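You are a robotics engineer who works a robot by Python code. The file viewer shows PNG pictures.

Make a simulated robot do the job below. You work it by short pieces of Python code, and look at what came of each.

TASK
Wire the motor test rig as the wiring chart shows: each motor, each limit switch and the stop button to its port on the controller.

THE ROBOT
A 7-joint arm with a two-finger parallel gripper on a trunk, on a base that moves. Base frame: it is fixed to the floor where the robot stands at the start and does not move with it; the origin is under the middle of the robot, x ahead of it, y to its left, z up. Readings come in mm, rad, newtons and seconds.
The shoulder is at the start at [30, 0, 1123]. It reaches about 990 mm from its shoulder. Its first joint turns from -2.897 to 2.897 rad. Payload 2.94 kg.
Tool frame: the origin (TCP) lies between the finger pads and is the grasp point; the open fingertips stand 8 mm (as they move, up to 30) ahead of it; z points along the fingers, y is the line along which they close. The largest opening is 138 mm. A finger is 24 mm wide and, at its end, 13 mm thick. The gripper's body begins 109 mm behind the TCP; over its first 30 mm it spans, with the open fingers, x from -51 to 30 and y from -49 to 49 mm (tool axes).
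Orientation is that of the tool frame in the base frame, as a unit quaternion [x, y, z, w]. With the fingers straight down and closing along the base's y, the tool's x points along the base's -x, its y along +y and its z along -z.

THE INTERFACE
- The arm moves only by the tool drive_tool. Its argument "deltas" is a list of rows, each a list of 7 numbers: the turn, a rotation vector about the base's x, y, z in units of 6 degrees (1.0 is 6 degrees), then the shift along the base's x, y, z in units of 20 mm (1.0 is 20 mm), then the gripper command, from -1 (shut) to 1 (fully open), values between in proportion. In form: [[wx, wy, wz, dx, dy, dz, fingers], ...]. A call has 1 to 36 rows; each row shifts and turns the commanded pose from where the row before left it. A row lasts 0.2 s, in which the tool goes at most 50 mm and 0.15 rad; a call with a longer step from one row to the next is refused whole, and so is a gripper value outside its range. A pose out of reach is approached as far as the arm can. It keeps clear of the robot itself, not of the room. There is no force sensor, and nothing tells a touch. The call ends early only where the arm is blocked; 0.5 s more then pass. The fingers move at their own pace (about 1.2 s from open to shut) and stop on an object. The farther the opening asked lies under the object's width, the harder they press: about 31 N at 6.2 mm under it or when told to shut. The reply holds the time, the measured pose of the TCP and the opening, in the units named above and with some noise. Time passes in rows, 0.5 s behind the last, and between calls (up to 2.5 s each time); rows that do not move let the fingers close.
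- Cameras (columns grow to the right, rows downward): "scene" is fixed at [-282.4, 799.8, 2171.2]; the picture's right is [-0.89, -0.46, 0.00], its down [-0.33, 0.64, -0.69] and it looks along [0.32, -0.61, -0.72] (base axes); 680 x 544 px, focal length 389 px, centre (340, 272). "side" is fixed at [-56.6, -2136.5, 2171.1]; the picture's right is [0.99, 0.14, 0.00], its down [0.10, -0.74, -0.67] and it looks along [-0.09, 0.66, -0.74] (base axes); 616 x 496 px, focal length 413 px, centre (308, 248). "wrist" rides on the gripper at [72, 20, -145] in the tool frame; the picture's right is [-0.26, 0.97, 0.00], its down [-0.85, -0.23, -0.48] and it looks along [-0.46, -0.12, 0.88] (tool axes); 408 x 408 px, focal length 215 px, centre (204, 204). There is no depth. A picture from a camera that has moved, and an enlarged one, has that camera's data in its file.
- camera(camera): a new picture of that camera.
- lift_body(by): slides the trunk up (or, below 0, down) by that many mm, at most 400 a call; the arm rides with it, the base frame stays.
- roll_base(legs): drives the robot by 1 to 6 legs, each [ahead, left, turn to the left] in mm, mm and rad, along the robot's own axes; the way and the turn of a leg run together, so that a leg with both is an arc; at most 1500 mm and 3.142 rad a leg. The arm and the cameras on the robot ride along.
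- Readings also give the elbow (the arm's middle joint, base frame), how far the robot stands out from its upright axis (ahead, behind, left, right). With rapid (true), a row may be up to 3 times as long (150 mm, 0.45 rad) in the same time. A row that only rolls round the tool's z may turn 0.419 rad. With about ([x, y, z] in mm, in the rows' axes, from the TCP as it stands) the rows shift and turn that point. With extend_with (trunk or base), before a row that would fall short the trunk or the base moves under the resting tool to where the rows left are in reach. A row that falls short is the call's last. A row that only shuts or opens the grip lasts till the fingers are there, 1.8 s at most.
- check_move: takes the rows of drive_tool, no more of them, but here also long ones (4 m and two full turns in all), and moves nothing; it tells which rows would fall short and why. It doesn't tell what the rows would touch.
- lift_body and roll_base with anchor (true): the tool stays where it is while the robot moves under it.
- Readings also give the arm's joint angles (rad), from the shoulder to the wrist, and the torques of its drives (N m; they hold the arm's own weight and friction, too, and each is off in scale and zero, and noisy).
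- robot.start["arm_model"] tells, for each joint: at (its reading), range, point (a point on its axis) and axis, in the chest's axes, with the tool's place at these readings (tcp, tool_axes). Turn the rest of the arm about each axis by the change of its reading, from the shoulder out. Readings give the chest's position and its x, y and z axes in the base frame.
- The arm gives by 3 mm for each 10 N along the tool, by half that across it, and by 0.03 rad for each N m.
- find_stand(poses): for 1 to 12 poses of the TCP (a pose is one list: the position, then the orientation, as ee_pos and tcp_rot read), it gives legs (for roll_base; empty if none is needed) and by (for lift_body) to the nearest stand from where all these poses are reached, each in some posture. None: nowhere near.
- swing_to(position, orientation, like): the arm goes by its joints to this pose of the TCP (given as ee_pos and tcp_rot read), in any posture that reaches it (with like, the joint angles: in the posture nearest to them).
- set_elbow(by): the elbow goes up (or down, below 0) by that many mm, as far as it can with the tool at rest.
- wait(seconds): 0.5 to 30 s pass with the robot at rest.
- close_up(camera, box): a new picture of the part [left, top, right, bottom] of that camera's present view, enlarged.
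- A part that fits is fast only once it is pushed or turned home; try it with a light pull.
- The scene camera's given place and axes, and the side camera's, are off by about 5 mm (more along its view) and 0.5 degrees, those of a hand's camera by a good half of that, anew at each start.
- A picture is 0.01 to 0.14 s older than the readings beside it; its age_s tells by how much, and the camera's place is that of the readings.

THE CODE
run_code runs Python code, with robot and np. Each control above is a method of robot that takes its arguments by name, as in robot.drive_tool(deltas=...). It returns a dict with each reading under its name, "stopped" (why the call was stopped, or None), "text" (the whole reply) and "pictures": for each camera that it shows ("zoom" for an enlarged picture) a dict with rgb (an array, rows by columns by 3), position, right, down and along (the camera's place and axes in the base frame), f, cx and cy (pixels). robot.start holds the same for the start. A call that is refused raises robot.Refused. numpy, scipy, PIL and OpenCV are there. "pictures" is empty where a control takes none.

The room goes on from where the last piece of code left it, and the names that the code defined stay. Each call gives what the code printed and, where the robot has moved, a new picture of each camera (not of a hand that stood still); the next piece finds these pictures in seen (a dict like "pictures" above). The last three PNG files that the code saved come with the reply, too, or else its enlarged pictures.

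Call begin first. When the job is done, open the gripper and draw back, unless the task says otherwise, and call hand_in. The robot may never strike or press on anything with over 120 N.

Request:
begin()

```text
The code runs in /workdir/runs/start0.
t: 0.0
ee_pos: [211.4, -267.4, 1106.4]
tcp_rot: [0.0, 1.0, 0.001, 0.001]
gripper_width: 137.7
joint angles: [0.176, -0.173, -0.719, 2.098, -0.122, 1.178, -0.84]
joint torques: [0.19, -4.14, 0.95, -7.77, 0.08, 0.09, 0.03]
elbow: [-10.5, -17.4, 1481.3]
trunk travel left (down, up): [-343.0, 110.0]
robot x, y, heading: [-0.1, -2.4, 0.0]
stands out: [283.0, 283.0, 283.0, 362.0]
chest position: [0.9, 0.8, 1123.8]
chest axes: [[1.0, 0.0, 0.0], [0.0, 1.0, 0.0], [0.0, 0.0, 1.0]]
at 0 s; pictures: scene, wrist, side
```

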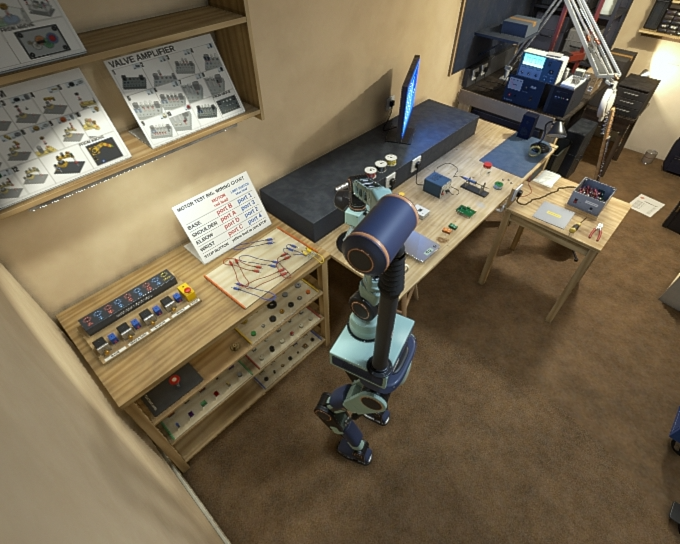

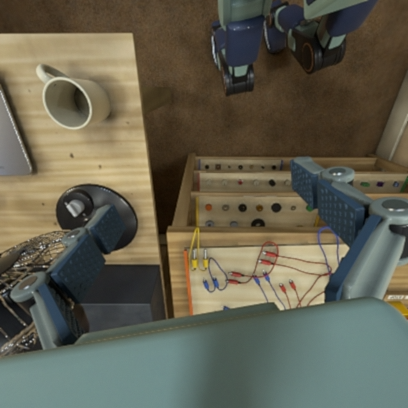

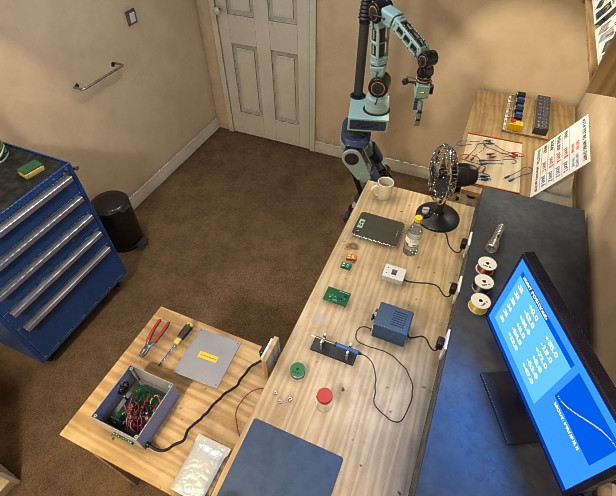

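```python
import json
print({k:v for k,v in robot.start.items() if k not in ('pictures',)})
r=robot.close_up(camera='scene', box=[165,165,280,270])
r=robot.close_up(camera='scene', box=[70,260,210,370])
r=robot.close_up(camera='scene', box=[195,215,335,320])
```

```text
{'stopped': None, 'text': 't: 0.0\nee_pos: [211.4, -267.4, 1106.4]\ntcp_rot: [0.0, 1.0, 0.001, 0.001]\ngripper_width: 137.7\njoint angles: [0.176, -0.173, -0.719, 2.098, -0.122, 1.178, -0.84]\njoint torques: [0.19, -4.14, 0.95, -7.77, 0.08, 0.09, 0.03]\nelbow: [-10.5, -17.4, 1481.3]\ntrunk travel left (down, up): [-343.0, 110.0]\nrobot x, y, heading: [-0.1, -2.4, 0.0]\nstands out: [283.0, 283.0, 283.0, 362.0]\nchest position: [0.9, 0.8, 1123.8]\nchest axes: [[1.0, 0.0, 0.0], [0.0, 1.0, 0.0], [0.0, 0.0, 1.0]]', 't': 0.0, 'ee_pos': [211.4, -267.4, 1106.4], 'tcp_rot': [0.0, 1.0, 0.001, 0.001], 'gripper_width': 137.7, 'joint angles': [0.176, -0.173, -0.719, 2.098, -0.122, 1.178, -0.84], 'joint torques': [0.19, -4.14, 0.95, -7.77, 0.08, 0.09, 0.03], 'elbow': [-10.5, -17.4, 1481.3], 'trunk travel left (down, up)': [-343.0, 110.0], 'robot x, y, heading': [-0.1, -2.4, 0.0], 'stands out': [283.0, 283.0, 283.0, 362.0], 'chest position': [0.9, 0.8, 1123.8], 'chest axes': [[1.0, 0.0, 0.0], [0.0, 1.0, 0.0], [0.0, 0.0, 1.0]], 'arm_model': {'at': [0.17541, -0.17331, -0.71873, 2.09771, -0.12305, 1.1774, -0.83915], 'range': [[-2.86234, 2.86234], [-1.46608, 2.05949], [-2.56563, 2.56563], [0.03491, 2.56563], [-2.86234, 2.86234], [-2.00713, 2.00713], [-3.00197, 3.00197]], 'point': [[30.0, 0.0, -140.0], [30.0, 0.0, 0.0], [11.7, 3.2, 106.4], [-10.1, -15.8, 359.0], [64.6, -105.2, 347.5], [211.4, -268.8, 256.3], [211.5, -268.8, 186.3]], 'axis': [[0.0, 0.0, -1.0], [0.1745, 0.9847, 0.0], [-0.1698, 0.0301, 0.985], [0.7699, 0.6279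, 0.1135], [0.617, -0.6873, -0.3832], [0.7442, 0.668, 0.0002], [0.0002, 0.0, -1.0]], 'slides': [False, False, False, False, False, False, False], 'tcp': [211.5, -268.8, -15.7], 'tool_axes': [[-1.0, 0.0001, -0.0002], [0.0001, 1.0, 0.0], [0.0002, 0.0, -1.0]]}}
at 0 s; pictures: 002_zoom.png, 003_zoom.png, 004_zoom.png
```

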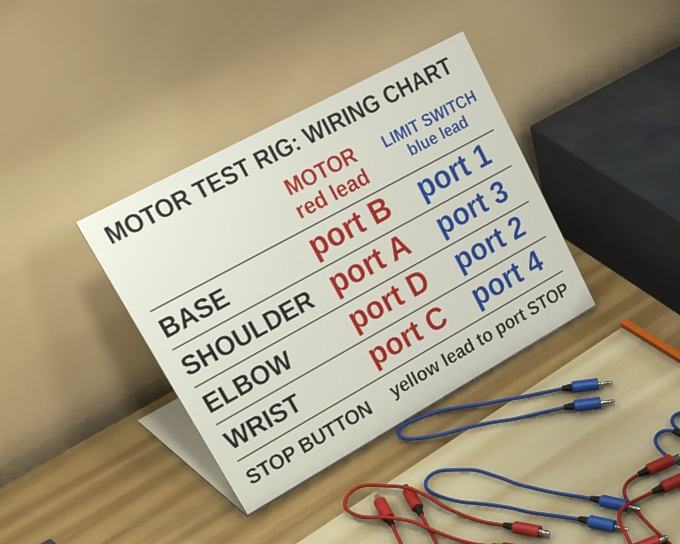

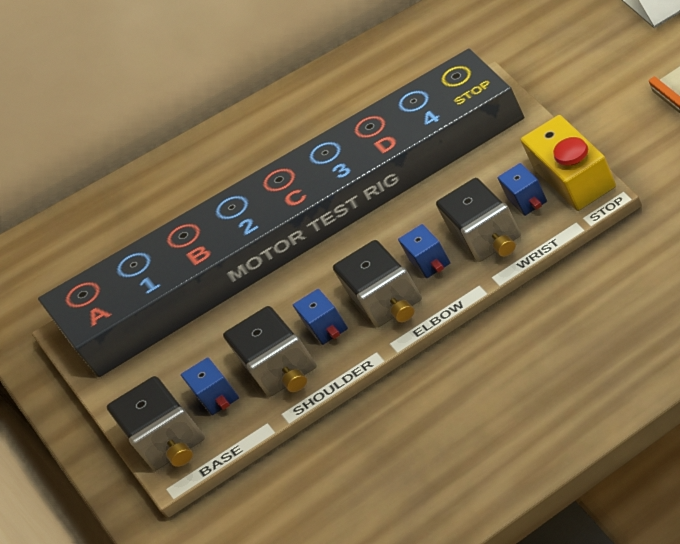

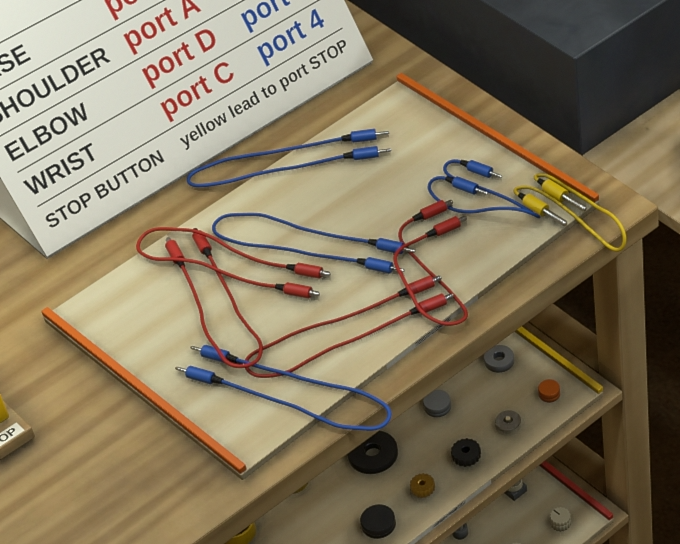

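```python
import time, os
from PIL import Image
from scipy.spatial.transform import Rotation as Rot
np.set_printoptions(precision=2, suppress=True, linewidth=160)
Z={}
Z['s_rig']=robot.close_up(camera='scene', box=[70,260,210,370])['pictures']['zoom']
Z['s_tray']=robot.close_up(camera='scene', box=[195,215,335,320])['pictures']['zoom']
Z['d_rig']=robot.close_up(camera='side', box=[470,70,580,158])['pictures']['zoom']
Z['d_tray']=robot.close_up(camera='side', box=[445,120,555,208])['pictures']['zoom']
for k,p in Z.items(): print(k,{a:b for a,b in p.items() if a!='rgb'}, p['rgb'].shape)
print(os.listdir('.'))
```

```text
s_rig {'position': array([-282.4,  799.8, 2171.2]), 'right': array([-0.89, -0.46,  0.  ]), 'down': array([-0.33,  0.64, -0.69]), 'along': array([ 0.32, -0.61, -0.72]), 'f': 1890.9, 'cx': 1311.4, 'cy': 63.1, 'age_s': 0.06} (544, 680, 3)
s_tray {'position': array([-282.4,  799.8, 2171.2]), 'right': array([-0.89, -0.46,  0.  ]), 'down': array([-0.33,  0.64, -0.69]), 'along': array([ 0.32, -0.61, -0.72]), 'f': 1890.9, 'cx': 704.3, 'cy': 293.9, 'age_s': 0.06} (544, 680, 3)
d_rig {'position': array([  -56.6, -2136.5,  2171.1]), 'right': array([0.99, 0.14, 0.  ]), 'down': array([ 0.1 , -0.74, -0.67]), 'along': array([-0.09,  0.66, -0.74]), 'f': 2312.8, 'cx': -907.2, 'cy': 998.4, 'age_s': 0.101} (496, 616, 3)
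d_tray {'position': array([  -56.6, -2136.5,  2171.1]), 'right': array([0.99, 0.14, 0.  ]), 'down': array([ 0.1 , -0.74, -0.67]), 'along': array([-0.09,  0.66, -0.74]), 'f': 2312.8, 'cx': -767.2, 'cy': 718.4, 'age_s': 0.101} (496, 616, 3)
['now.json', '.link', '.new', '.mark', '.shown', 'printed.txt', 'pics']
at 0 s; pictures: 006_zoom.png, 007_zoom.png, 008_zoom.png
```

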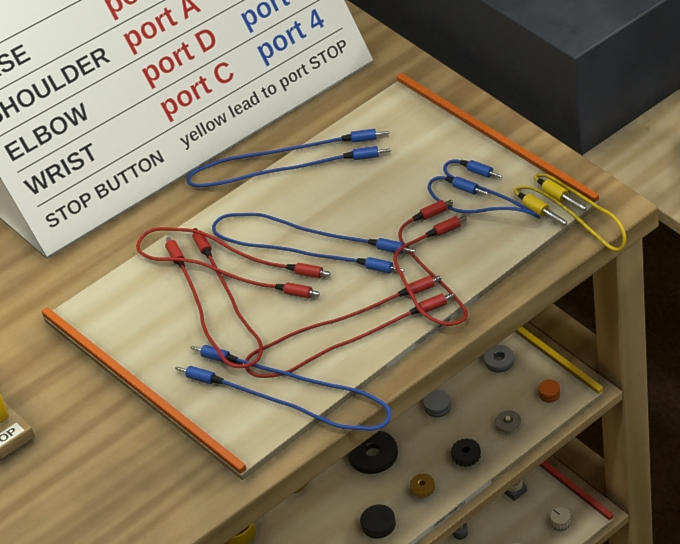

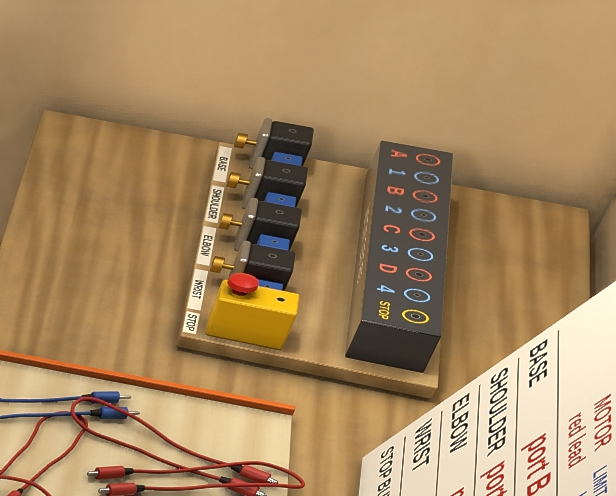

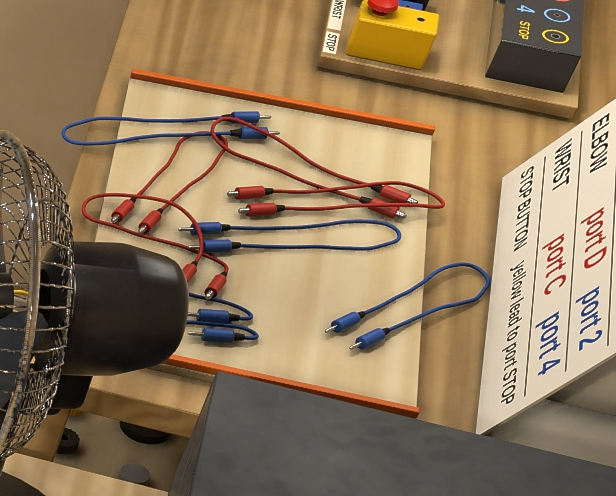

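```python
lib = r'''
import numpy as np, cv2, time
from PIL import Image, ImageDraw
from scipy.spatial.transform import Rotation as Rot
def ray(p,u,v):
    d=np.array(p['along'])+np.array(p['right'])*(u-p['cx'])/p['f']+np.array(p['down'])*(v-p['cy'])/p['f']
    return np.array(p['position'],float), d/np.linalg.norm(d)
def tri(*obs):
    A=np.zeros((3,3));b=np.zeros(3);rs=[]
    for p,u,v in obs:
        o,d=ray(p,u,v);M=np.eye(3)-np.outer(d,d);A+=M;b+=M@o;rs.append((o,M))
    x=np.linalg.solve(A,b)
    return x,[round(float(np.linalg.norm(M@(x-o))),2) for o,M in rs]
def onz(p,u,v,z):
    o,d=ray(p,u,v);return o+d*(z-o[2])/d[2]
def proj(p,X):
    q=np.array(X,float)-p['position']
    zz=q@np.array(p['along'])
    return np.stack([p['cx']+p['f']*(q@np.array(p['right']))/zz,p['cy']+p['f']*(q@np.array(p['down']))/zz],-1)
'''
open('lib.py','w').write(lib); exec(lib)
print(Z['s_rig']['right'].tolist())
pairs={'A':((82,294),(427,159)),'1':((134,264),(426,177)),'B':((183,235),(425,196)),'2':((232,207),(423,215)),'C':((279,180),(422,234)),'3':((325,152),(420,254)),'D':((369,126),(419,274)),'4':((413,101),(417,295)),'STOP':((456,75),(415,316)),
'mBase':((141,404),(293,130)),'mSh':((257,332),(287,170)),'mEl':((365,264),(281,212)),'mWr':((468,201),(275,255)),'stop':((549,134),(280,299)),'lB':((201,374),(288,158)),'lS':((313,305),(282,199)),'lE':((418,239),(275,241)),'board_fr':((640,197),(178,343))}
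for k,(a,b) in pairs.items(): print(k,*tri((Z['s_rig'],*a),(Z['d_rig'],*b)))
pairs={'tray_bl':((45,312),(434,130)),'tray_fl':((244,469),(132,72)),'tray_br':((400,77),(418,411)),'blueplug':((363,134),(370,338)),'blueplug2':((365,153),(346,321))}
for k,(a,b) in pairs.items(): print(k,*tri((Z['s_tray'],*a),(Z['d_tray'],*b)))
S=robot.start['pictures']
print(S.keys())
```

```text
[-0.8878, -0.4602, 0.0]
A [1073.48  427.11  893.28] [2.96, 2.96]
1 [1061.97  385.23  893.4 ] [3.47, 3.47]
B [1051.4   344.01  892.89] [3.45, 3.45]
2 [1039.45  302.54  892.76] [3.6, 3.6]
C [1028.29  261.53  892.67] [4.11, 4.11]
3 [1016.64  219.47  893.12] [3.66, 3.66]
D [1005.84  178.49  893.08] [3.85, 3.85]
4 [994.21 137.15 892.59] [4.01, 4.01]
STOP [982.31  95.02 893.34] [3.79, 3.79]
mBase [941.93 478.79 890.65] [3.77, 3.77]
mSh [916.68 386.03 890.24] [4.17, 4.17]
mEl [892.02 293.42 889.88] [4.29, 4.29]
mWr [866.52 200.99 889.9 ] [5.45, 5.45]
stop [854.21 110.64 892.78] [3.84, 3.84]
lB [931.67 433.79 880.58] [3.34, 3.34]
lS [906.49 341.3  879.84] [4.04, 4.04]
lE [880.52 248.71 880.53] [4.24, 4.24]
board_fr [771.11 102.91 840.39] [2.73, 2.73]
tray_bl [859.84 -13.82 843.22] [5.32, 5.32]
tray_fl [573.45  53.59 842.56] [5.95, 5.95]
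tray_br [ 752.88 -464.05  845.64] [7.14, 7.14]
blueplug [ 732.01 -365.8   846.87] [5.24, 5.24]
blueplug2 [ 714.67 -342.98  846.04] [5.99, 5.99]
dict_keys(['scene', 'wrist', 'side'])
at 0 s; pictures: none, as the robot has not moved
```

```python
sc=S['scene']; sd=S['side']; wr=S['wrist']
Image.fromarray(sc['rgb']).resize((1360,1088),Image.LANCZOS).save('sc.png')
Image.fromarray(sd['rgb']).resize((1232,992),Image.LANCZOS).save('sd.png')
Image.fromarray(wr['rgb']).resize((1020,1020),Image.LANCZOS).save('wr.png')
```

```text
at 0 s; pictures: sc.png, sd.png, wr.png
```

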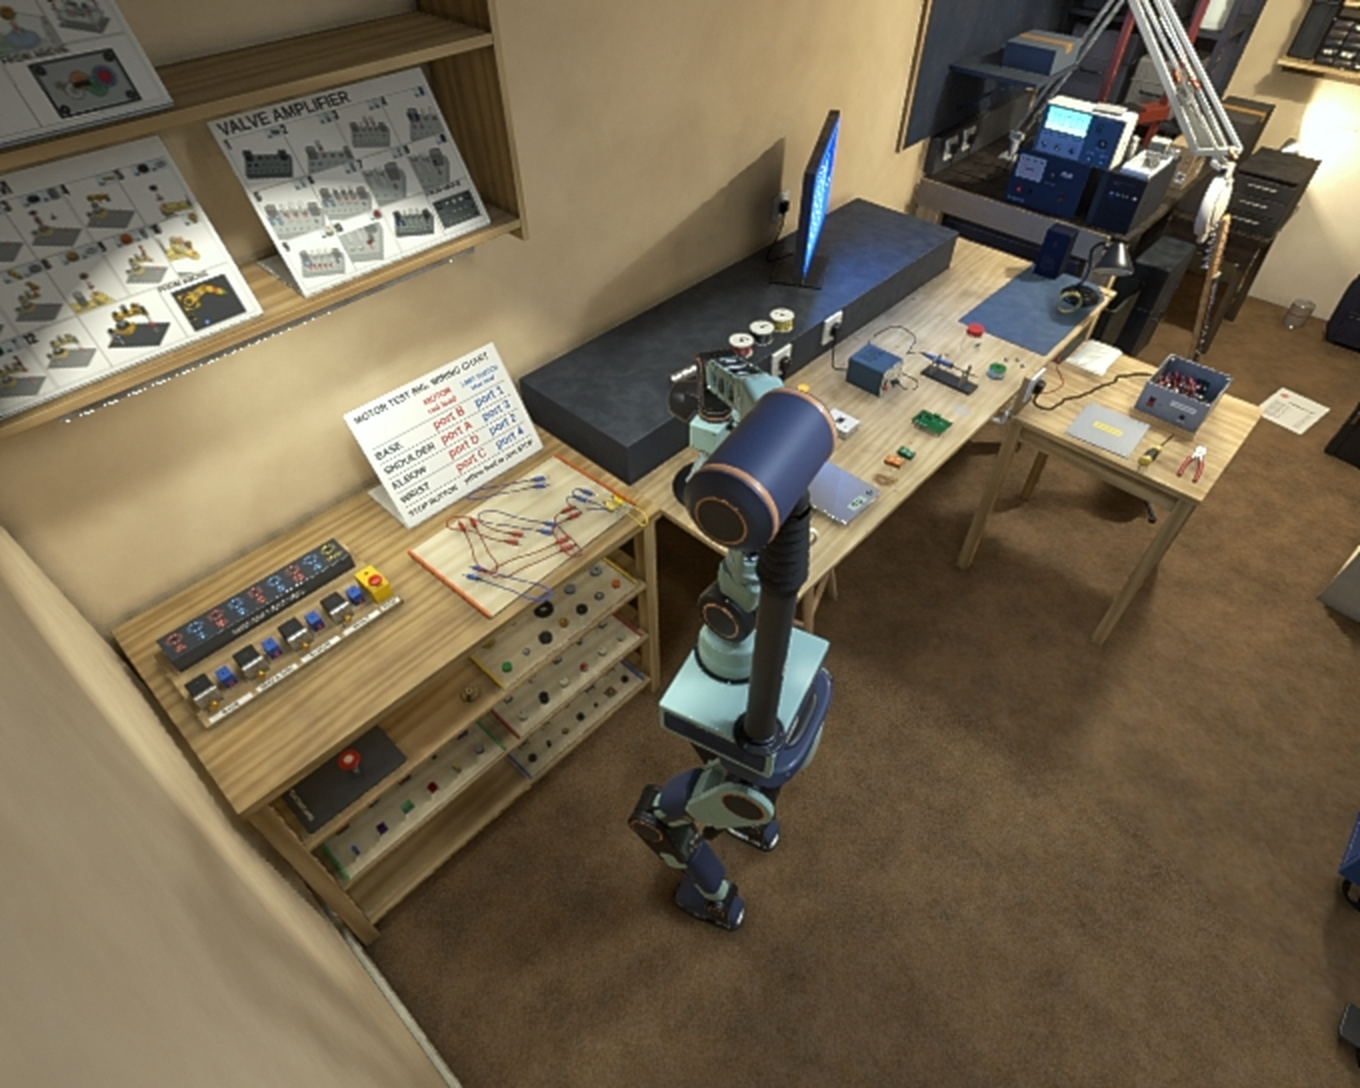

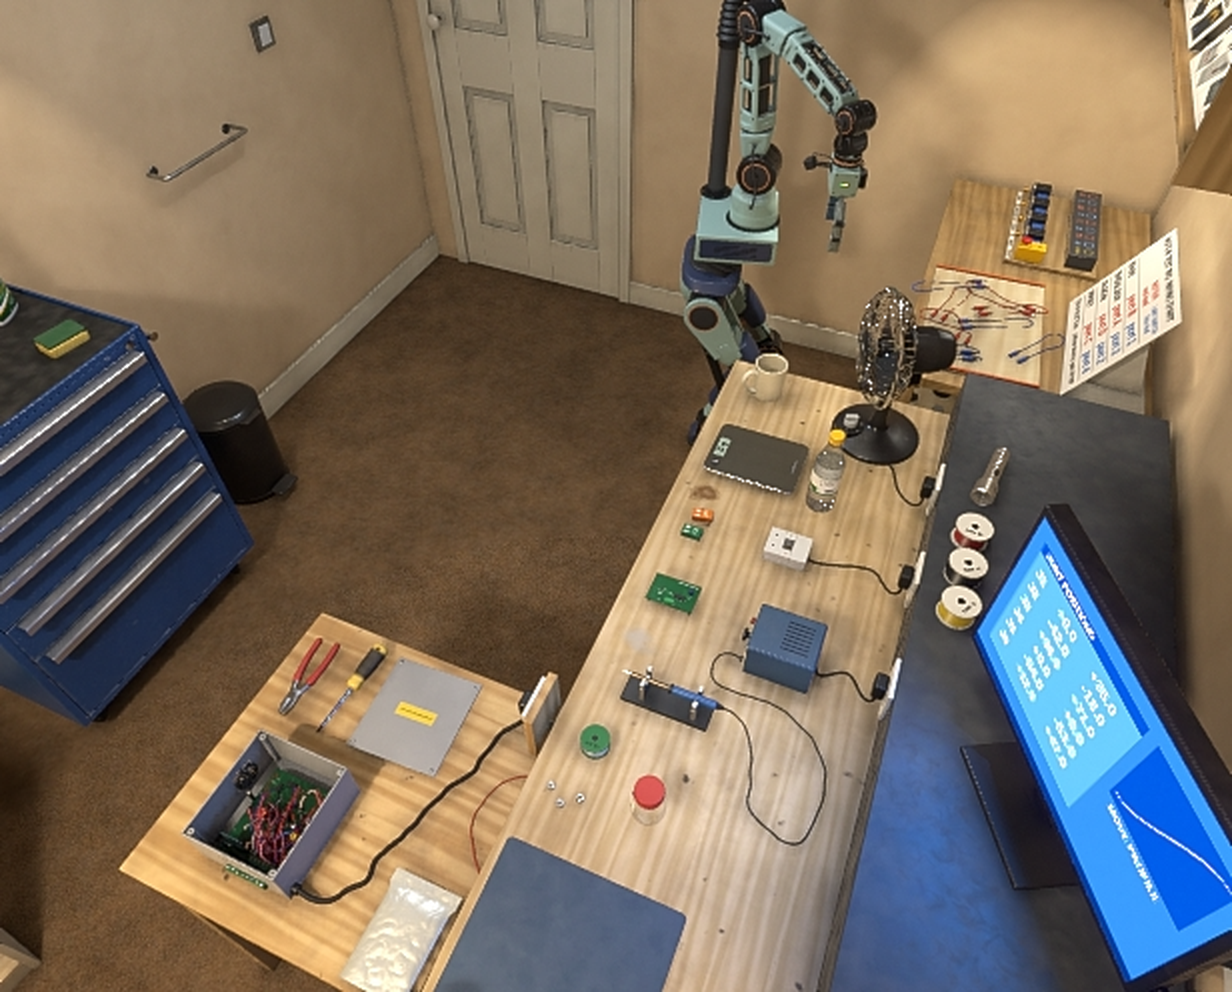

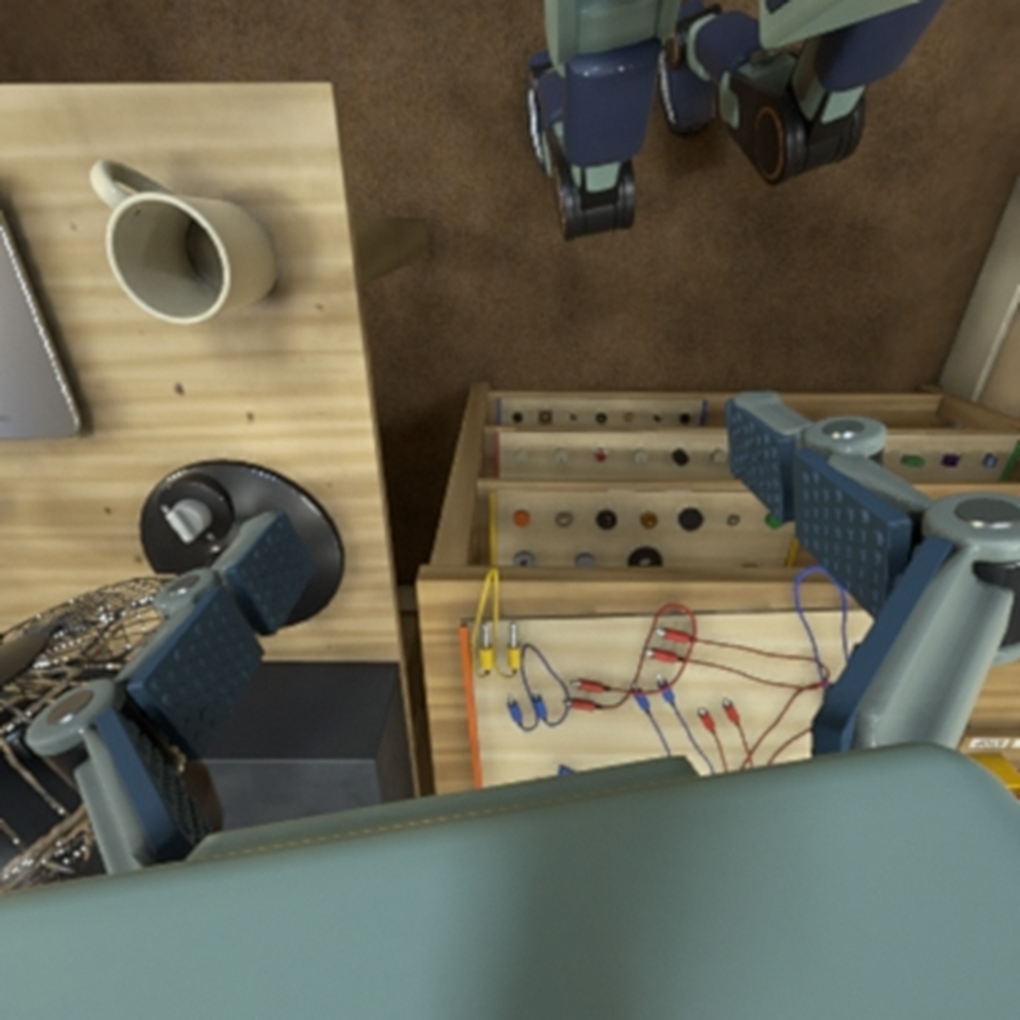

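```python
ang=np.radians(-14.5)
U=np.array([np.cos(ang),np.sin(ang),0]);V=np.array([-np.sin(ang),np.cos(ang),0]);W=np.array([0,0,1.])
def uv(X): X=np.array(X); return np.array([X@U,X@V,X[2]])
def T(n,a,b):
    x,e=tri((sc,a[0]/2,a[1]/2),(sd,b[0]/2,b[1]/2));print(n,x,uv(x),e)
T('tab FL',(239,812),(955,180))
T('tab BL',(113,631),(1152,212))
T('chart TL',(345,413),(1177,229))
T('chart TR',(492,343),(1182,322))
T('chart BR',(543,447),(1061,393))
T('chart BL',(408,527),(1070,302))
T('riser FL',(628,452),(966,374))
T('riser BL',(520,382),(1169,421))
for n,a in {'FL':(239,812),'FR':(657,508),'BL':(113,631)}.items(): x=onz(sc,a[0]/2,a[1]/2,830);print(n,x,uv(x))
x,e=tri((wr,332/2.5,84/2.5),(sd,736/2,361/2));print('desk corner',x,uv(x),e)
x,e=tri((wr,420/2.5,567/2.5),(sc,657/2,508/2));print('tab FR',x,uv(x),e)
x,e=tri((wr,168/2.5,258/2.5),(sd,771/2,362/2));print('mug top',x,uv(x),e)
x,e=tri((wr,242/2.5,545/2.5),(sd,876/2,433/2));print('fan base',x,uv(x),e)
for a in [(440,255),(625,302),(850,355)]:
    x=onz(sd,a[0]/2,a[1]/2,0);print('wall',x,uv(x))
for a in [(345,945),(450,1085)]:
    x=onz(sc,a[0]/2,a[1]/2,80);print('wall',x,uv(x))
# wall shelf front edge for candidate depth
for a in [(523,236),(0,440)]:
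    o,d=ray(sc,a[0]/2,a[1]/2)
    for uu in (750,800,850):
        t=(uu-o@U)/(d@U);print('shelf',uv(o+t*d))
```

```text
tab FL [707.86 616.14 825.66] [531.05 773.75 825.66] [1.5, 1.5]
tab BL [1276.6   455.02  836.31] [1122.01  760.16  836.31] [8.64, 8.64]
chart TL [1056.91 -125.57 1098.81] [1054.69  143.06 1098.81] [2.97, 2.97]
chart TR [ 946.08 -522.09 1096.16] [1046.67 -268.58 1096.16] [6.5, 6.5]
chart BR [ 801.46 -479.59  842.61] [ 896.01 -263.64  842.61] [7.46, 7.46]
chart BL [916.01 -77.61 839.98] [906.27 154.22 839.98] [3.56, 3.56]
riser FL [ 554.12 -509.27  898.49] [ 663.98 -354.31  898.49] [9.22, 9.22]
riser BL [ 973.6  -629.09  907.04] [1100.1  -365.28  907.04] [10.29, 10.29]
FL [702.82 616.76 830.  ] [526.01 773.09 830.  ]
FR [ 414.54 -420.22  830.  ] [ 506.55 -303.05  830.  ]
BL [1270.7   454.68  830.  ] [1116.38  758.35  830.  ]
desk corner [  24.54 -352.07  760.1 ] [ 111.91 -334.71  760.1 ] [1.95, 1.95]
tab FR [ 400.8  -406.63  839.28] [ 489.84 -293.32  839.28] [8.04, 8.04]
mug top [ 104.91 -472.89  861.48] [ 219.97 -431.55  861.48] [2.22, 2.22]
fan base [ 367.04 -602.84  770.77] [ 506.29 -491.74  770.77] [8.51, 8.51]
wall [-1364.25  1219.43     0.  ] [-1626.11   839.01     0.  ]
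wall [-437.54  958.72    0.  ] [-663.65  818.63    0.  ]
wall [540.96 711.74   0.  ] [345.53 824.51   0.  ]
wall [741.39 636.82  80.  ] [558.32 802.16  80.  ]
wall [323.6 746.5  80. ] [126.38 803.75  80.  ]
shelf [ 750.   -199.65 1484.36]
shelf [ 800.   -236.56 1456.3 ]
shelf [ 850.   -273.47 1428.24]
shelf [ 750.    701.01 1514.22]
shelf [ 800.    700.91 1487.38]
shelf [ 850.    700.8  1460.53]
at 0 s; pictures: none, as the robot has not moved
```

```python
lib2 = r'''
from scipy.optimize import least_squares
ang=np.radians(-13.5)
U=np.array([np.cos(ang),np.sin(ang),0]);V=np.array([-np.sin(ang),np.cos(ang),0]);W=np.array([0,0,1.])
F=np.stack([U,V,W],1)
def uv(X): return np.array(X,float)@F
def xy(*a):
    a=np.array(a[0] if len(a)==1 else a,float); return a@F.T
AM=robot.start['arm_model']
Q0=np.array(AM['at']);PT=np.array(AM['point']);AX=np.array(AM['axis']);AX/=np.linalg.norm(AX,axis=1)[:,None];RG=np.array(AM['range'])
def fk(q,allp=False):
    R=np.eye(3);t=np.zeros(3);pts=[]
    for i in range(7):
        pts.append(R@PT[i]+t)
        Ri=Rot.from_rotvec(AX[i]*(q[i]-Q0[i])).as_matrix()
        t=R@(PT[i]-Ri@PT[i])+t;R=R@Ri
    p=R@np.array(AM['tcp'])+t;Rt=R@np.array(AM['tool_axes']).T
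    return (p,Rt,pts) if allp else (p,Rt)
def ik(p,R,q0,w=0.5):
    q0=np.clip(q0,RG[:,0]+.02,RG[:,1]-.02)
    def f(q):
        pp,RR=fk(q);return np.r_[pp-p,200*Rot.from_matrix(RR@R.T).as_rotvec(),w*(q-q0)]
    s=least_squares(f,q0,bounds=(RG[:,0]+.01,RG[:,1]-.01),max_nfev=60)
    return s.x,np.linalg.norm(s.fun[:6])
def tool(az,tilt,flip=False):
    """fingers lean toward azimuth az (deg, from U toward V) by tilt deg from straight down. flip False: camera on the lower (hand) side; True: camera on the upper side"""
    a=np.cos(np.radians(az))*U+np.sin(np.radians(az))*V;t=np.radians(tilt)
    z=np.sin(t)*a-np.cos(t)*W;x=-(np.cos(t)*a+np.sin(t)*W)
    if flip:x=-x
    return np.stack([x,np.cross(z,x),z],1)
'''
open('lib2.py','w').write(lib2); exec(lib2)
def test(stand,zc,P,R,seeds):
    c=xy(stand[0],stand[1],zc);p=F.T@(xy(P)-c);RR=F.T@R
    best=None
    for s in seeds:
        q,e=ik(p,RR,np.array(s))
        m=np.min(np.minimum(q-RG[:,0],RG[:,1]-q))
        if best is None or (e<1,m)>(best[1]<1,best[2]):best=(q,e,m)
    return best
seeds=[[0,0.4,0,1.5,0,1.0,0],[0,0.4,0,1.5,0,1.0,2.5],[0,0.4,0,1.5,0,1.0,-2.5],[0,0.4,0,1.5,0,-.3,0]]
for zc in (1123,1000):
  for nm,P,R in [('A',(945,665,925),tool(0,35)),('A30',(945,665,925),tool(30,35)),('STOP',(933,322,925),tool(0,35)),('mB',(805,685,920),tool(0,35)),('tray far',(800,-180,870),tool(0,0)),('tray near',(560,-200,870),tool(0,0)),
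     ('pick0',(620,500,860),tool(0,55,True)),('pick90',(620,500,860),tool(90,55,True)),('pick-90',(620,450,860),tool(-90,55,True)),('pick180',(620,450,860),tool(180,55,True)),('pick180',(620,0,860),tool(180,45,True))]:
    q,e,m=test((170,280),zc,P,R,seeds);print(zc,nm,q,round(e,1),round(m,2))
```

```text
1123 A [-0.64  1.29 -0.24  0.51 -0.15  0.85  0.7 ] 0.0 0.48
1123 A30 [-0.58  1.17 -0.32  0.77  0.48  0.64 -0.28] 0.0 0.74
1123 STOP [ 0.18  0.86  0.39  1.44 -0.88  0.38  0.74] 0.0 1.13
1123 mB [-0.65  0.9   0.14  1.31 -0.9   0.65  1.37] 0.0 1.16
1123 tray far [ 0.67  1.45  0.13  0.19 -0.14  1.4  -0.64] 25.5 0.16
1123 tray near [ 0.93  0.88 -0.    1.33  0.    0.93 -0.93] 0.0 1.08
1123 pick0 [-0.31  0.84  0.54  2.42 -2.32  1.27 -0.28] 0.0 0.14
1123 pick90 [0.66 1.05 0.78 2.03 0.66 0.49 0.8 ] 0.0 0.54
1123 pick-90 [-1.04  1.12 -0.44  1.41 -0.3   1.35 -0.71] 0.0 0.66
1123 pick180 [-0.21  1.31  0.13  0.86  0.13  1.9   0.28] 0.0 0.11
1123 pick180 [ 0.22  1.32 -0.53  0.83  0.13  1.75 -0.59] 0.0 0.25
1000 A [-0.61  1.28 -0.35  0.19  0.    1.15  0.6 ] 3.6 0.16
1000 A30 [-0.44  1.06  0.08  0.6  -0.04  0.87 -0.05] 0.0 0.56
1000 STOP [ 0.23  0.71  0.49  1.35 -0.64  0.6   0.49] 0.0 1.22
1000 mB [-0.92  0.76 -0.33  1.22 -0.25  0.74  0.88] 0.0 1.18
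1000 tray far [ 0.68  1.29  0.3   0.19 -0.29  1.53 -0.63] 33.4 0.16
1000 tray near [ 0.9   0.73 -0.05  1.25  0.04  1.17 -0.95] 0.0 0.84
1000 pick0 [-0.21  0.39  0.68  2.48 -2.03  0.96 -0.52] 0.0 0.09
1000 pick90 [ 0.07  0.52  0.08  2.07 -1.95 -1.03 -2.48] 0.0 0.49
1000 pick-90 [-1.03  0.87 -0.43  1.46 -0.4   1.51 -0.77] 0.0 0.5
1000 pick180 [-0.07  1.1   0.41  0.97  0.    2.    0.45] 4.9 0.01
1000 pick180 [ 0.2   1.14 -0.59  0.85  0.08  1.91 -0.66] 0.0 0.09
at 0 s; pictures: none, as the robot has not moved
```

```python
lib3 = r'''
ST={'grip':1.0}
def upd(r):
    if 'ee_pos' in r:
        ST['r']=r;ST['p']=np.array(r['ee_pos'],float);ST['R']=Rot.from_quat(r['tcp_rot']).as_matrix()
        if 'joint angles' in r: ST['q']=np.array(r['joint angles'])
    if r.get('stopped'): print('STOPPED:',r['stopped'])
    return r
def show():
    r=ST['r'];z=uv(ST['R'][:,2])
    print('t',r.get('t'),'uv',uv(ST['p']),'tilt %.1f az %.1f'%(np.degrees(np.arccos(-z[2])),np.degrees(np.arctan2(z[1],z[0]))),'w',r.get('gripper_width'),'q',ST['q'],'elb',uv(r['elbow']),'chest',uv(r['chest position']))
def rows_to(p0,R0,p1,R1,g,step=30.,rstep=0.1,n=None):
    d=np.array(p1,float)-p0;w=Rot.from_matrix(R1@R0.T).as_rotvec()
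    if n is None: n=max(1,int(np.ceil(max(np.linalg.norm(d)/step,np.linalg.norm(w)/rstep))))
    return [[*map(float,w/n/np.radians(6)),*map(float,d/n/20),float(g)] for _ in range(n)]
def drive(rows,**k):
    for i in range(0,len(rows),36):
        r=upd(robot.drive_tool(deltas=rows[i:i+36],**k))
        if r.get('stopped'): break
    return r
def wait(s=0.5): return upd(robot.wait(seconds=s))
def gcmd(w): return float(np.clip(w/69.-1,-1,1))
def stand(u,v,head=0.,**k):
    x,y,h=ST['r']['robot x, y, heading'];t=xy(u,v,0);d=t[:2]-[x,y];dh=ang+np.radians(head)-h
    c,s=np.cos(h),np.sin(h);loc=np.array([c*d[0]+s*d[1],-s*d[0]+c*d[1]])
    if abs(dh)>0.02:
        upd(robot.roll_base(legs=[[0,0,float(dh)]],**k))
        x,y,h=ST['r']['robot x, y, heading'];d=t[:2]-[x,y];c,s=np.cos(h),np.sin(h);loc=np.array([c*d[0]+s*d[1],-s*d[0]+c*d[1]])
    return upd(robot.roll_base(legs=[[float(loc[0]),float(loc[1]),0]],**k))
'''
open('lib3.py','w').write(lib3); exec(lib3)
r=wait();print(r.keys())
upd(robot.roll_base(legs=[[30,120,0]]));show()
r=stand(170,60);print(r['text']);show()
for i in range(5):
    r=wait();print(r['ee_pos'],r['tcp_rot'],r['robot x, y, heading'],r['chest position'],r['joint angles'])
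```

```text
dict_keys(['stopped', 'text', 't', 'ee_pos', 'tcp_rot', 'gripper_width', 'joint angles', 'joint torques', 'elbow', 'trunk travel left (down, up)', 'robot x, y, heading', 'stands out', 'chest position', 'chest axes', 'pictures'])
t 2.3 uv [ 269.5   -87.61 1108.4 ] tilt 0.2 az 58.5 w 137.7 q [ 0.18 -0.17 -0.72  2.1  -0.12  1.18 -0.84] elb [  -4.83  107.95 1479.9 ] chest [   1.58  124.51 1123.1 ]
t: 5.4
ee_pos: [322.0, -289.9, 1107.0]
tcp_rot: [0.12, 0.993, 0.0, -0.001]
gripper_width: 137.7
joint angles: [0.175, -0.173, -0.719, 2.098, -0.124, 1.178, -0.84]
joint torques: [0.14, -4.46, 0.98, -7.55, 0.07, -0.02, 0.03]
elbow: [167.6, 8.2, 1481.2]
trunk travel left (down, up): [-343.0, 110.0]
robot x, y, heading: [173.9, 19.9, -0.239]
stands out: [283.0, 283.0, 283.0, 362.0]
chest position: [179.1, 20.6, 1122.9]
chest axes: [[0.9716, -0.2365, -0.0001], [0.2365, 0.9716, 0.0], [0.0001, 0.0, 1.0]]
t 5.4 uv [ 380.78 -206.72 1107.  ] tilt 0.1 az -173.4 w 137.7 q [ 0.17 -0.17 -0.72  2.1  -0.12  1.18 -0.84] elb [ 161.05   47.1  1481.2 ] chest [ 169.34   61.84 1122.9 ]
[322.4, -290.2, 1107.0] [0.12, 0.993, 0.0, -0.001] [174.4, 19.5, -0.239] [179.5, 20.2, 1122.9] [0.175, -0.173, -0.719, 2.098, -0.124, 1.178, -0.84]
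[322.5, -290.3, 1107.0] [0.12, 0.993, 0.0, -0.001] [174.4, 19.5, -0.239] [179.5, 20.2, 1122.9] [0.175, -0.173, -0.719, 2.098, -0.122, 1.178, -0.84]
[322.5, -290.3, 1107.0] [0.12, 0.993, 0.0, -0.001] [174.4, 19.5, -0.239] [179.5, 20.2, 1122.9] [0.175, -0.173, -0.719, 2.098, -0.122, 1.178, -0.84]
[322.5, -290.3, 1107.0] [0.12, 0.993, 0.0, -0.001] [174.4, 19.5, -0.239] [179.5, 20.2, 1122.9] [0.175, -0.173, -0.719, 2.098, -0.124, 1.178, -0.84]
[322.5, -290.3, 1107.0] [0.12, 0.993, 0.0, -0.001] [174.4, 19.5, -0.239] [179.5, 20.2, 1122.9] [0.175, -0.173, -0.719, 2.098, -0.122, 1.178, -0.84]
at 8 s; pictures: scene, wrist, side
```

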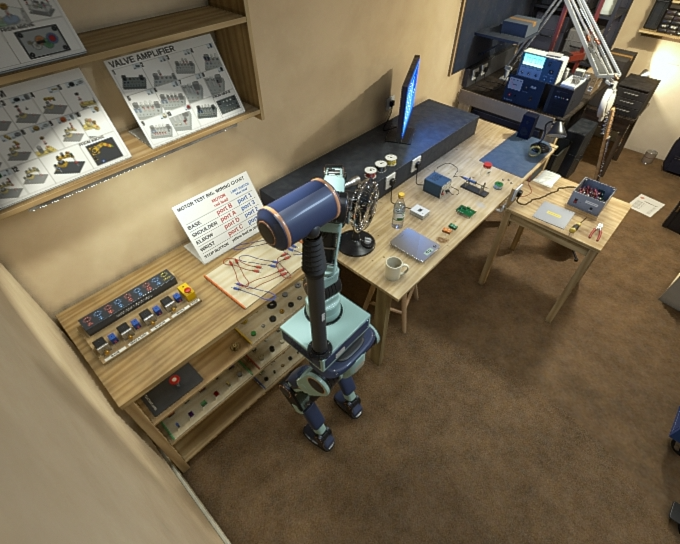

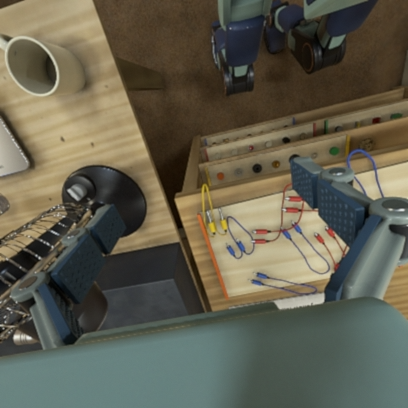

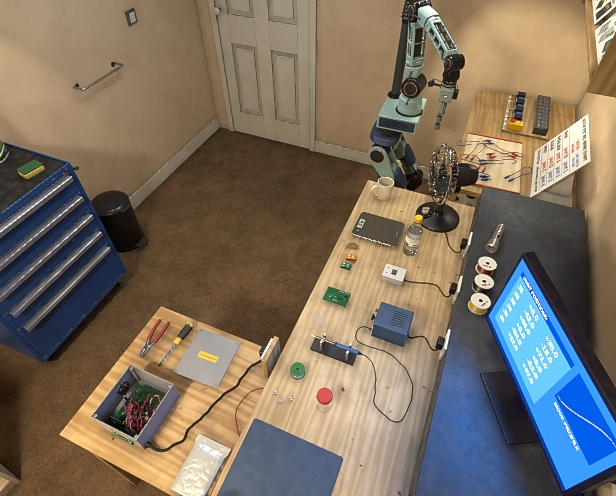

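```python
def go(P,R=None,g=None,step=30.,rstep=0.1,n=None,hold=0,**k):
    """P in furniture axes"""
    if g is not None: ST['grip']=g
    if R is None: R=ST['Rc']
    p1=xy(P)
    rows=rows_to(ST['pc'],ST['Rc'],p1,R,ST['grip'],step,rstep,n)+[[0,0,0,0,0,0,ST['grip']]]*hold
    r=drive(rows,**k);ST['pc']=p1;ST['Rc']=R
    e=uv(ST['p']-p1);er=uv(Rot.from_matrix(ST['R']@R.T).as_rotvec())
    if r.get('stopped') or np.linalg.norm(e)>2.5 or np.linalg.norm(er)>0.02: print('  err',e,np.degrees(er))
    return r
def sync(): ST['pc']=ST['p'].copy();ST['Rc']=ST['R'].copy()
sync()
r=go((600,-20,1090),tool(0,0));print(r['text']);show()
print(r['pictures'].keys())
```

```text
err [-3.6  -0.64  0.7 ] [-0.25  0.2  -0.17]
t: 10.4
ee_pos: [575.1, -159.3, 1090.7]
tcp_rot: [0.119, 0.993, -0.002, -0.002]
gripper_width: 137.7
joint angles: [-0.059, 0.112, -0.276, 1.888, 0.031, 1.147, -0.229]
joint torques: [0.54, -10.52, -0.5, -7.56, 0.15, -0.02, -0.02]
elbow: [281.1, -10.3, 1475.7]
joints allow a turn about the tool's z of: [3.316, -2.793]
trunk travel left (down, up): [-343.0, 110.0]
robot x, y, heading: [174.4, 19.5, -0.239]
stands out: [478.0, 283.0, 283.0, 283.0]
chest position: [179.3, 20.2, 1122.9]
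chest axes: [[0.9716, -0.2365, 0.0002], [0.2365, 0.9716, 0.0001], [-0.0002, 0.0, 1.0]]
t 10.4 uv [ 596.4   -20.64 1090.7 ] tilt 0.3 az -128.3 w 137.7 q [-0.06  0.11 -0.28  1.89  0.03  1.15 -0.23] elb [ 275.74   55.61 1475.7 ] chest [ 169.63   61.5  1122.9 ]
dict_keys([])
at 10 s; pictures: scene, wrist, side
```

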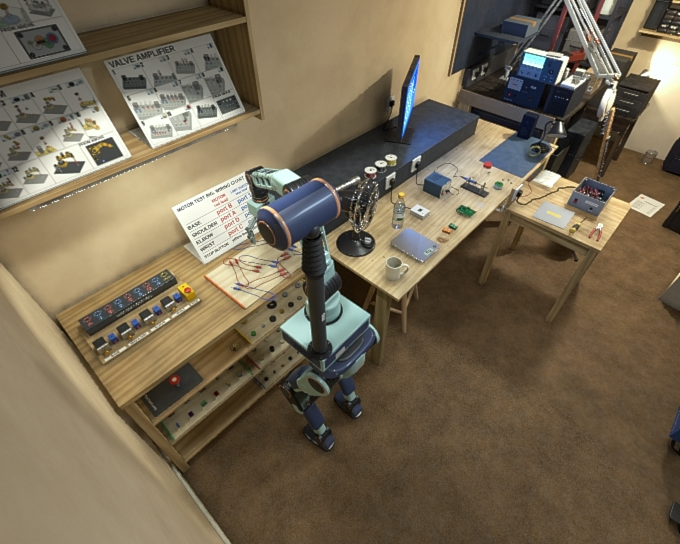

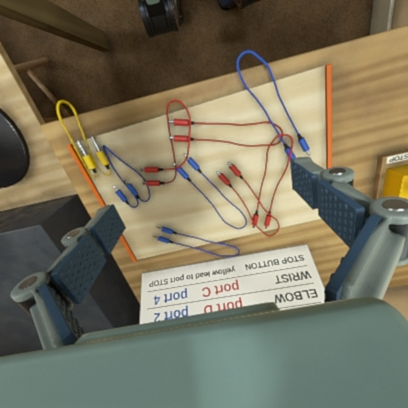

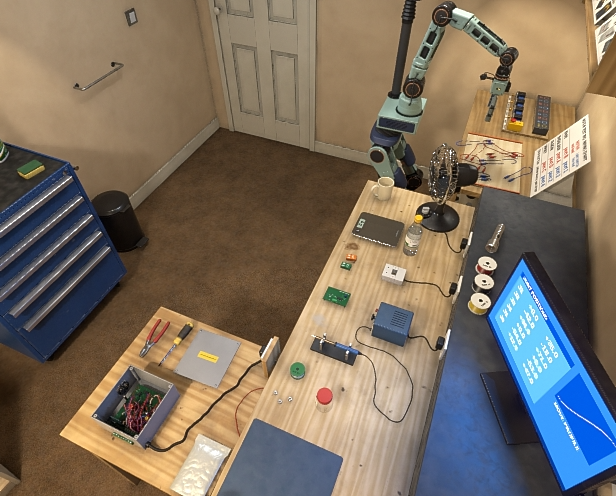

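```python
lib4 = r'''
def cam(c='wrist'):
    r=upd(robot.camera(camera=c));p=dict(r['pictures'][c]);p['p']=ST['p'].copy();p['R']=ST['R'].copy();return p
def zoom(box,c='wrist'):
    r=upd(robot.close_up(camera=c,box=[int(round(b)) for b in box]));p=dict(r['pictures']['zoom']);p['p']=ST['p'].copy();p['R']=ST['R'].copy();return p
def zat(u,v,h,c='wrist'):
    Wd,Hd={'wrist':(408,408),'scene':(680,544),'side':(616,496)}[c]
    hv=h*Hd/Wd
    u=np.clip(u,h,Wd-h);v=np.clip(v,hv,Hd-hv)
    return zoom([u-h,v-hv,u+h,v+hv],c)
def ortho(ps,u0,u1,v0,v1,z,s=2.0,grid=50,name='o.png',marks=()):
    """top view: u up, v to the left"""
    if isinstance(ps,dict): ps=[ps]
    H=int((u1-u0)*s);Wd=int((v1-v0)*s)
    uu,vv=np.meshgrid(u1-(np.arange(H)+.5)/s,v1-(np.arange(Wd)+.5)/s,indexing='ij')
    X=np.stack([uu,vv,np.full_like(uu,z)],-1)@F.T
    out=np.zeros((H,Wd,3),np.uint8)
    for p in ps:
        m=(proj(p,X)-0.5).astype(np.float32);h,w=p['rgb'].shape[:2]
        ok=(m[...,0]>=0)&(m[...,0]<=w-1)&(m[...,1]>=0)&(m[...,1]<=h-1)&(((X-p['position'])@p['along'])>0)
        im=cv2.remap(np.ascontiguousarray(p['rgb']),m[...,0],m[...,1],cv2.INTER_CUBIC);out[ok]=im[ok]
    im=Image.fromarray(out);d=ImageDraw.Draw(im,'RGBA')
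    if grid:
        for a in np.arange(np.ceil(u0/grid)*grid,u1,grid):
            d.line([(0,(u1-a)*s),(Wd,(u1-a)*s)],fill=(0,255,255,70));d.text((2,(u1-a)*s),'%d'%a,fill=(0,0,0,255),stroke_width=1,stroke_fill=(255,255,255,255))
        for a in np.arange(np.ceil(v0/grid)*grid,v1,grid):
            d.line([((v1-a)*s,0),((v1-a)*s,H)],fill=(0,255,255,70));d.text(((v1-a)*s+2,2),'%d'%a,fill=(0,0,0,255),stroke_width=1,stroke_fill=(255,255,255,255))
    for m in marks:
        x,y=(v1-m[1])*s,(u1-m[0])*s;d.line([(x-5,y),(x+5,y)],fill=(0,255,0,255));d.line([(x,y-5),(x,y+5)],fill=(0,255,0,255))
    if name: im.save(name)
    return out
def sheet(ims,name='s.png',cols=3,scale=1):
    ims=[Image.fromarray(i['rgb'] if isinstance(i,dict) else i) if not isinstance(i,Image.Image) else i for i in ims]
    ims=[i.resize((int(i.width*scale),int(i.height*scale)),Image.BICUBIC) for i in ims]
    w=max(i.width for i in ims);h=max(i.height for i in ims);cols=min(cols,len(ims));rows=-(-len(ims)//cols)
    o=Image.new('RGB',(w*cols,h*rows))
    for k,i in enumerate(ims):o.paste(i,(w*(k%cols),h*(k//cols)))
    o.save(name)
'''
open('lib4.py','w').write(lib4); exec(lib4)
r=wait();show()
p0=cam()
ps=[zat(u,v,51) for u in (90,190,290) for v in (90,190,260)]
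ortho([p0]+ps,430,930,-300,260,845,2.2)
print(r['text'])
```

```text
t 10.9 uv [ 596.88  -20.53 1090.4 ] tilt 0.0 az 0.0 w 137.7 q [-0.06  0.11 -0.28  1.89  0.03  1.14 -0.23] elb [ 275.74   55.61 1475.7 ] chest [ 169.82   61.55 1122.9 ]
t: 10.9
ee_pos: [575.6, -159.3, 1090.4]
tcp_rot: [0.12, 0.993, 0.0, 0.0]
gripper_width: 137.7
joint angles: [-0.058, 0.112, -0.276, 1.89, 0.033, 1.143, -0.23]
joint torques: [0.2, -10.85, -0.3, -7.48, 0.12, -0.02, -0.01]
elbow: [281.1, -10.3, 1475.7]
trunk travel left (down, up): [-343.0, 110.0]
robot x, y, heading: [174.4, 19.5, -0.239]
stands out: [478.0, 283.0, 283.0, 283.0]
chest position: [179.5, 20.2, 1122.9]
chest axes: [[0.9716, -0.2365, 0.0], [0.2365, 0.9716, 0.0], [0.0, 0.0, 1.0]]
at 11 s; pictures: scene, wrist, side, o.png
```

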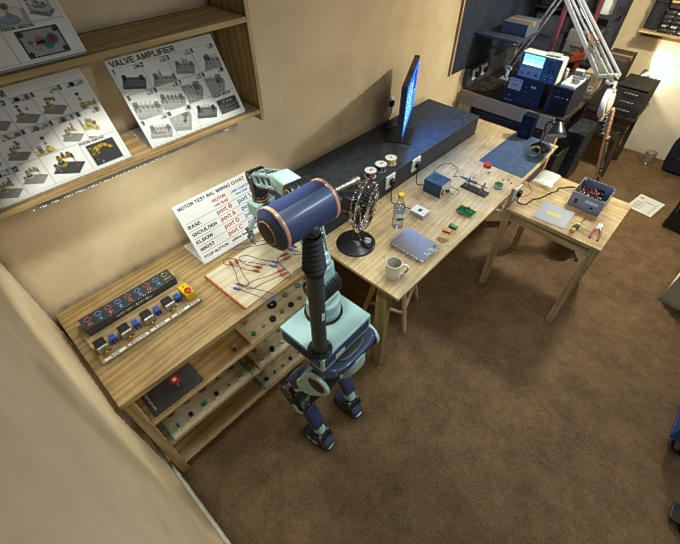

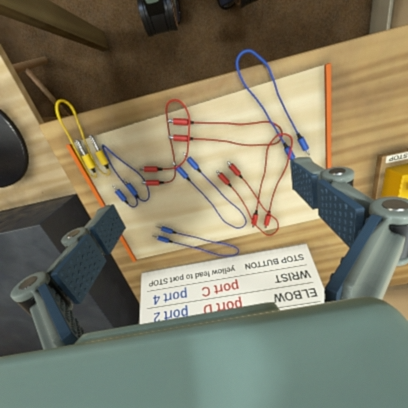

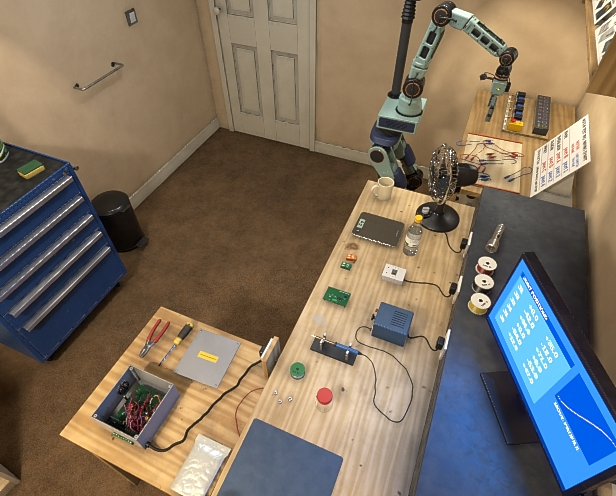

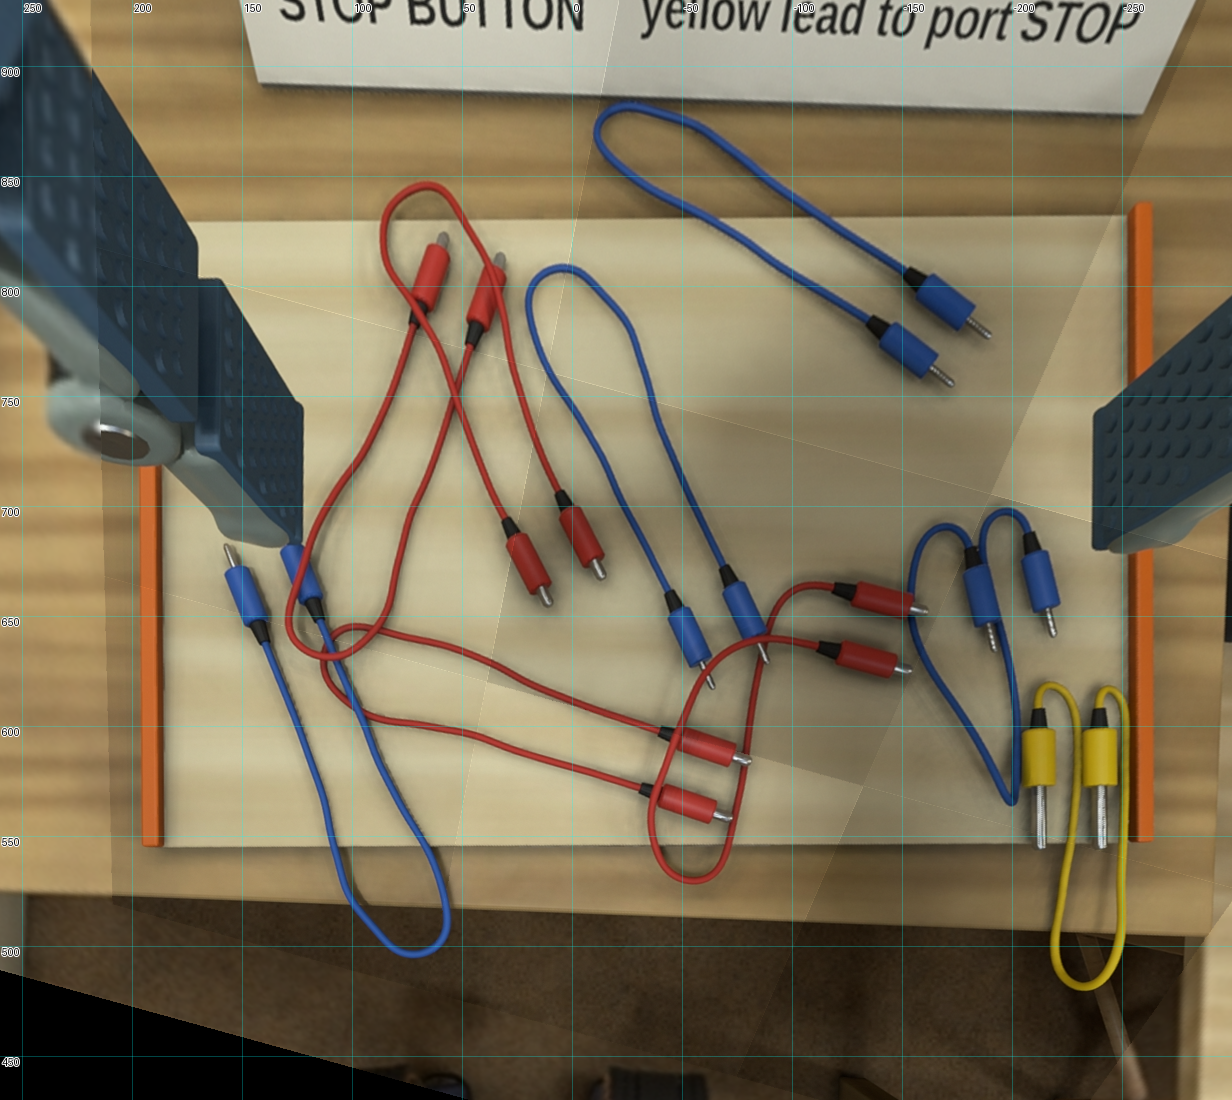

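```python
sync()
r=go((600,250,1050),tool(0,0),g=gcmd(13));r=wait(1.5);show()
p1=cam();z1=zat(204,215,51)
a=proj(sd,ST['p']+[0,0,100]);z2=zat(*a,60,'side')
a=proj(sc,ST['p']+[0,0,100]);z3=zat(*a,70,'scene')
print(p1['position'],(p1['position']-p1['p'])@p1['R'],p1['right']@p1['R'],p1['down']@p1['R'],p1['along']@p1['R'],p1['f'])
sheet([z1,z2,z3],cols=3)
```

```text
<string>:11: RuntimeWarning: invalid value encountered in arccos
t 14.8 uv [ 599.89  248.4  1051.7 ] tilt nan az 0.0 w 12.5 q [-0.44  0.24  0.    1.84  0.    1.06  0.43] elb [ 307.55  111.99 1465.6 ] chest [ 169.82   61.55 1122.9 ]
[ 575.6  135.9 1197.4] [  71.78   18.63 -145.7 ] [-0.26  0.97  0.  ] [-0.85 -0.23 -0.48] [-0.46 -0.13  0.88] 215.4
at 15 s; pictures: scene, wrist, side
```

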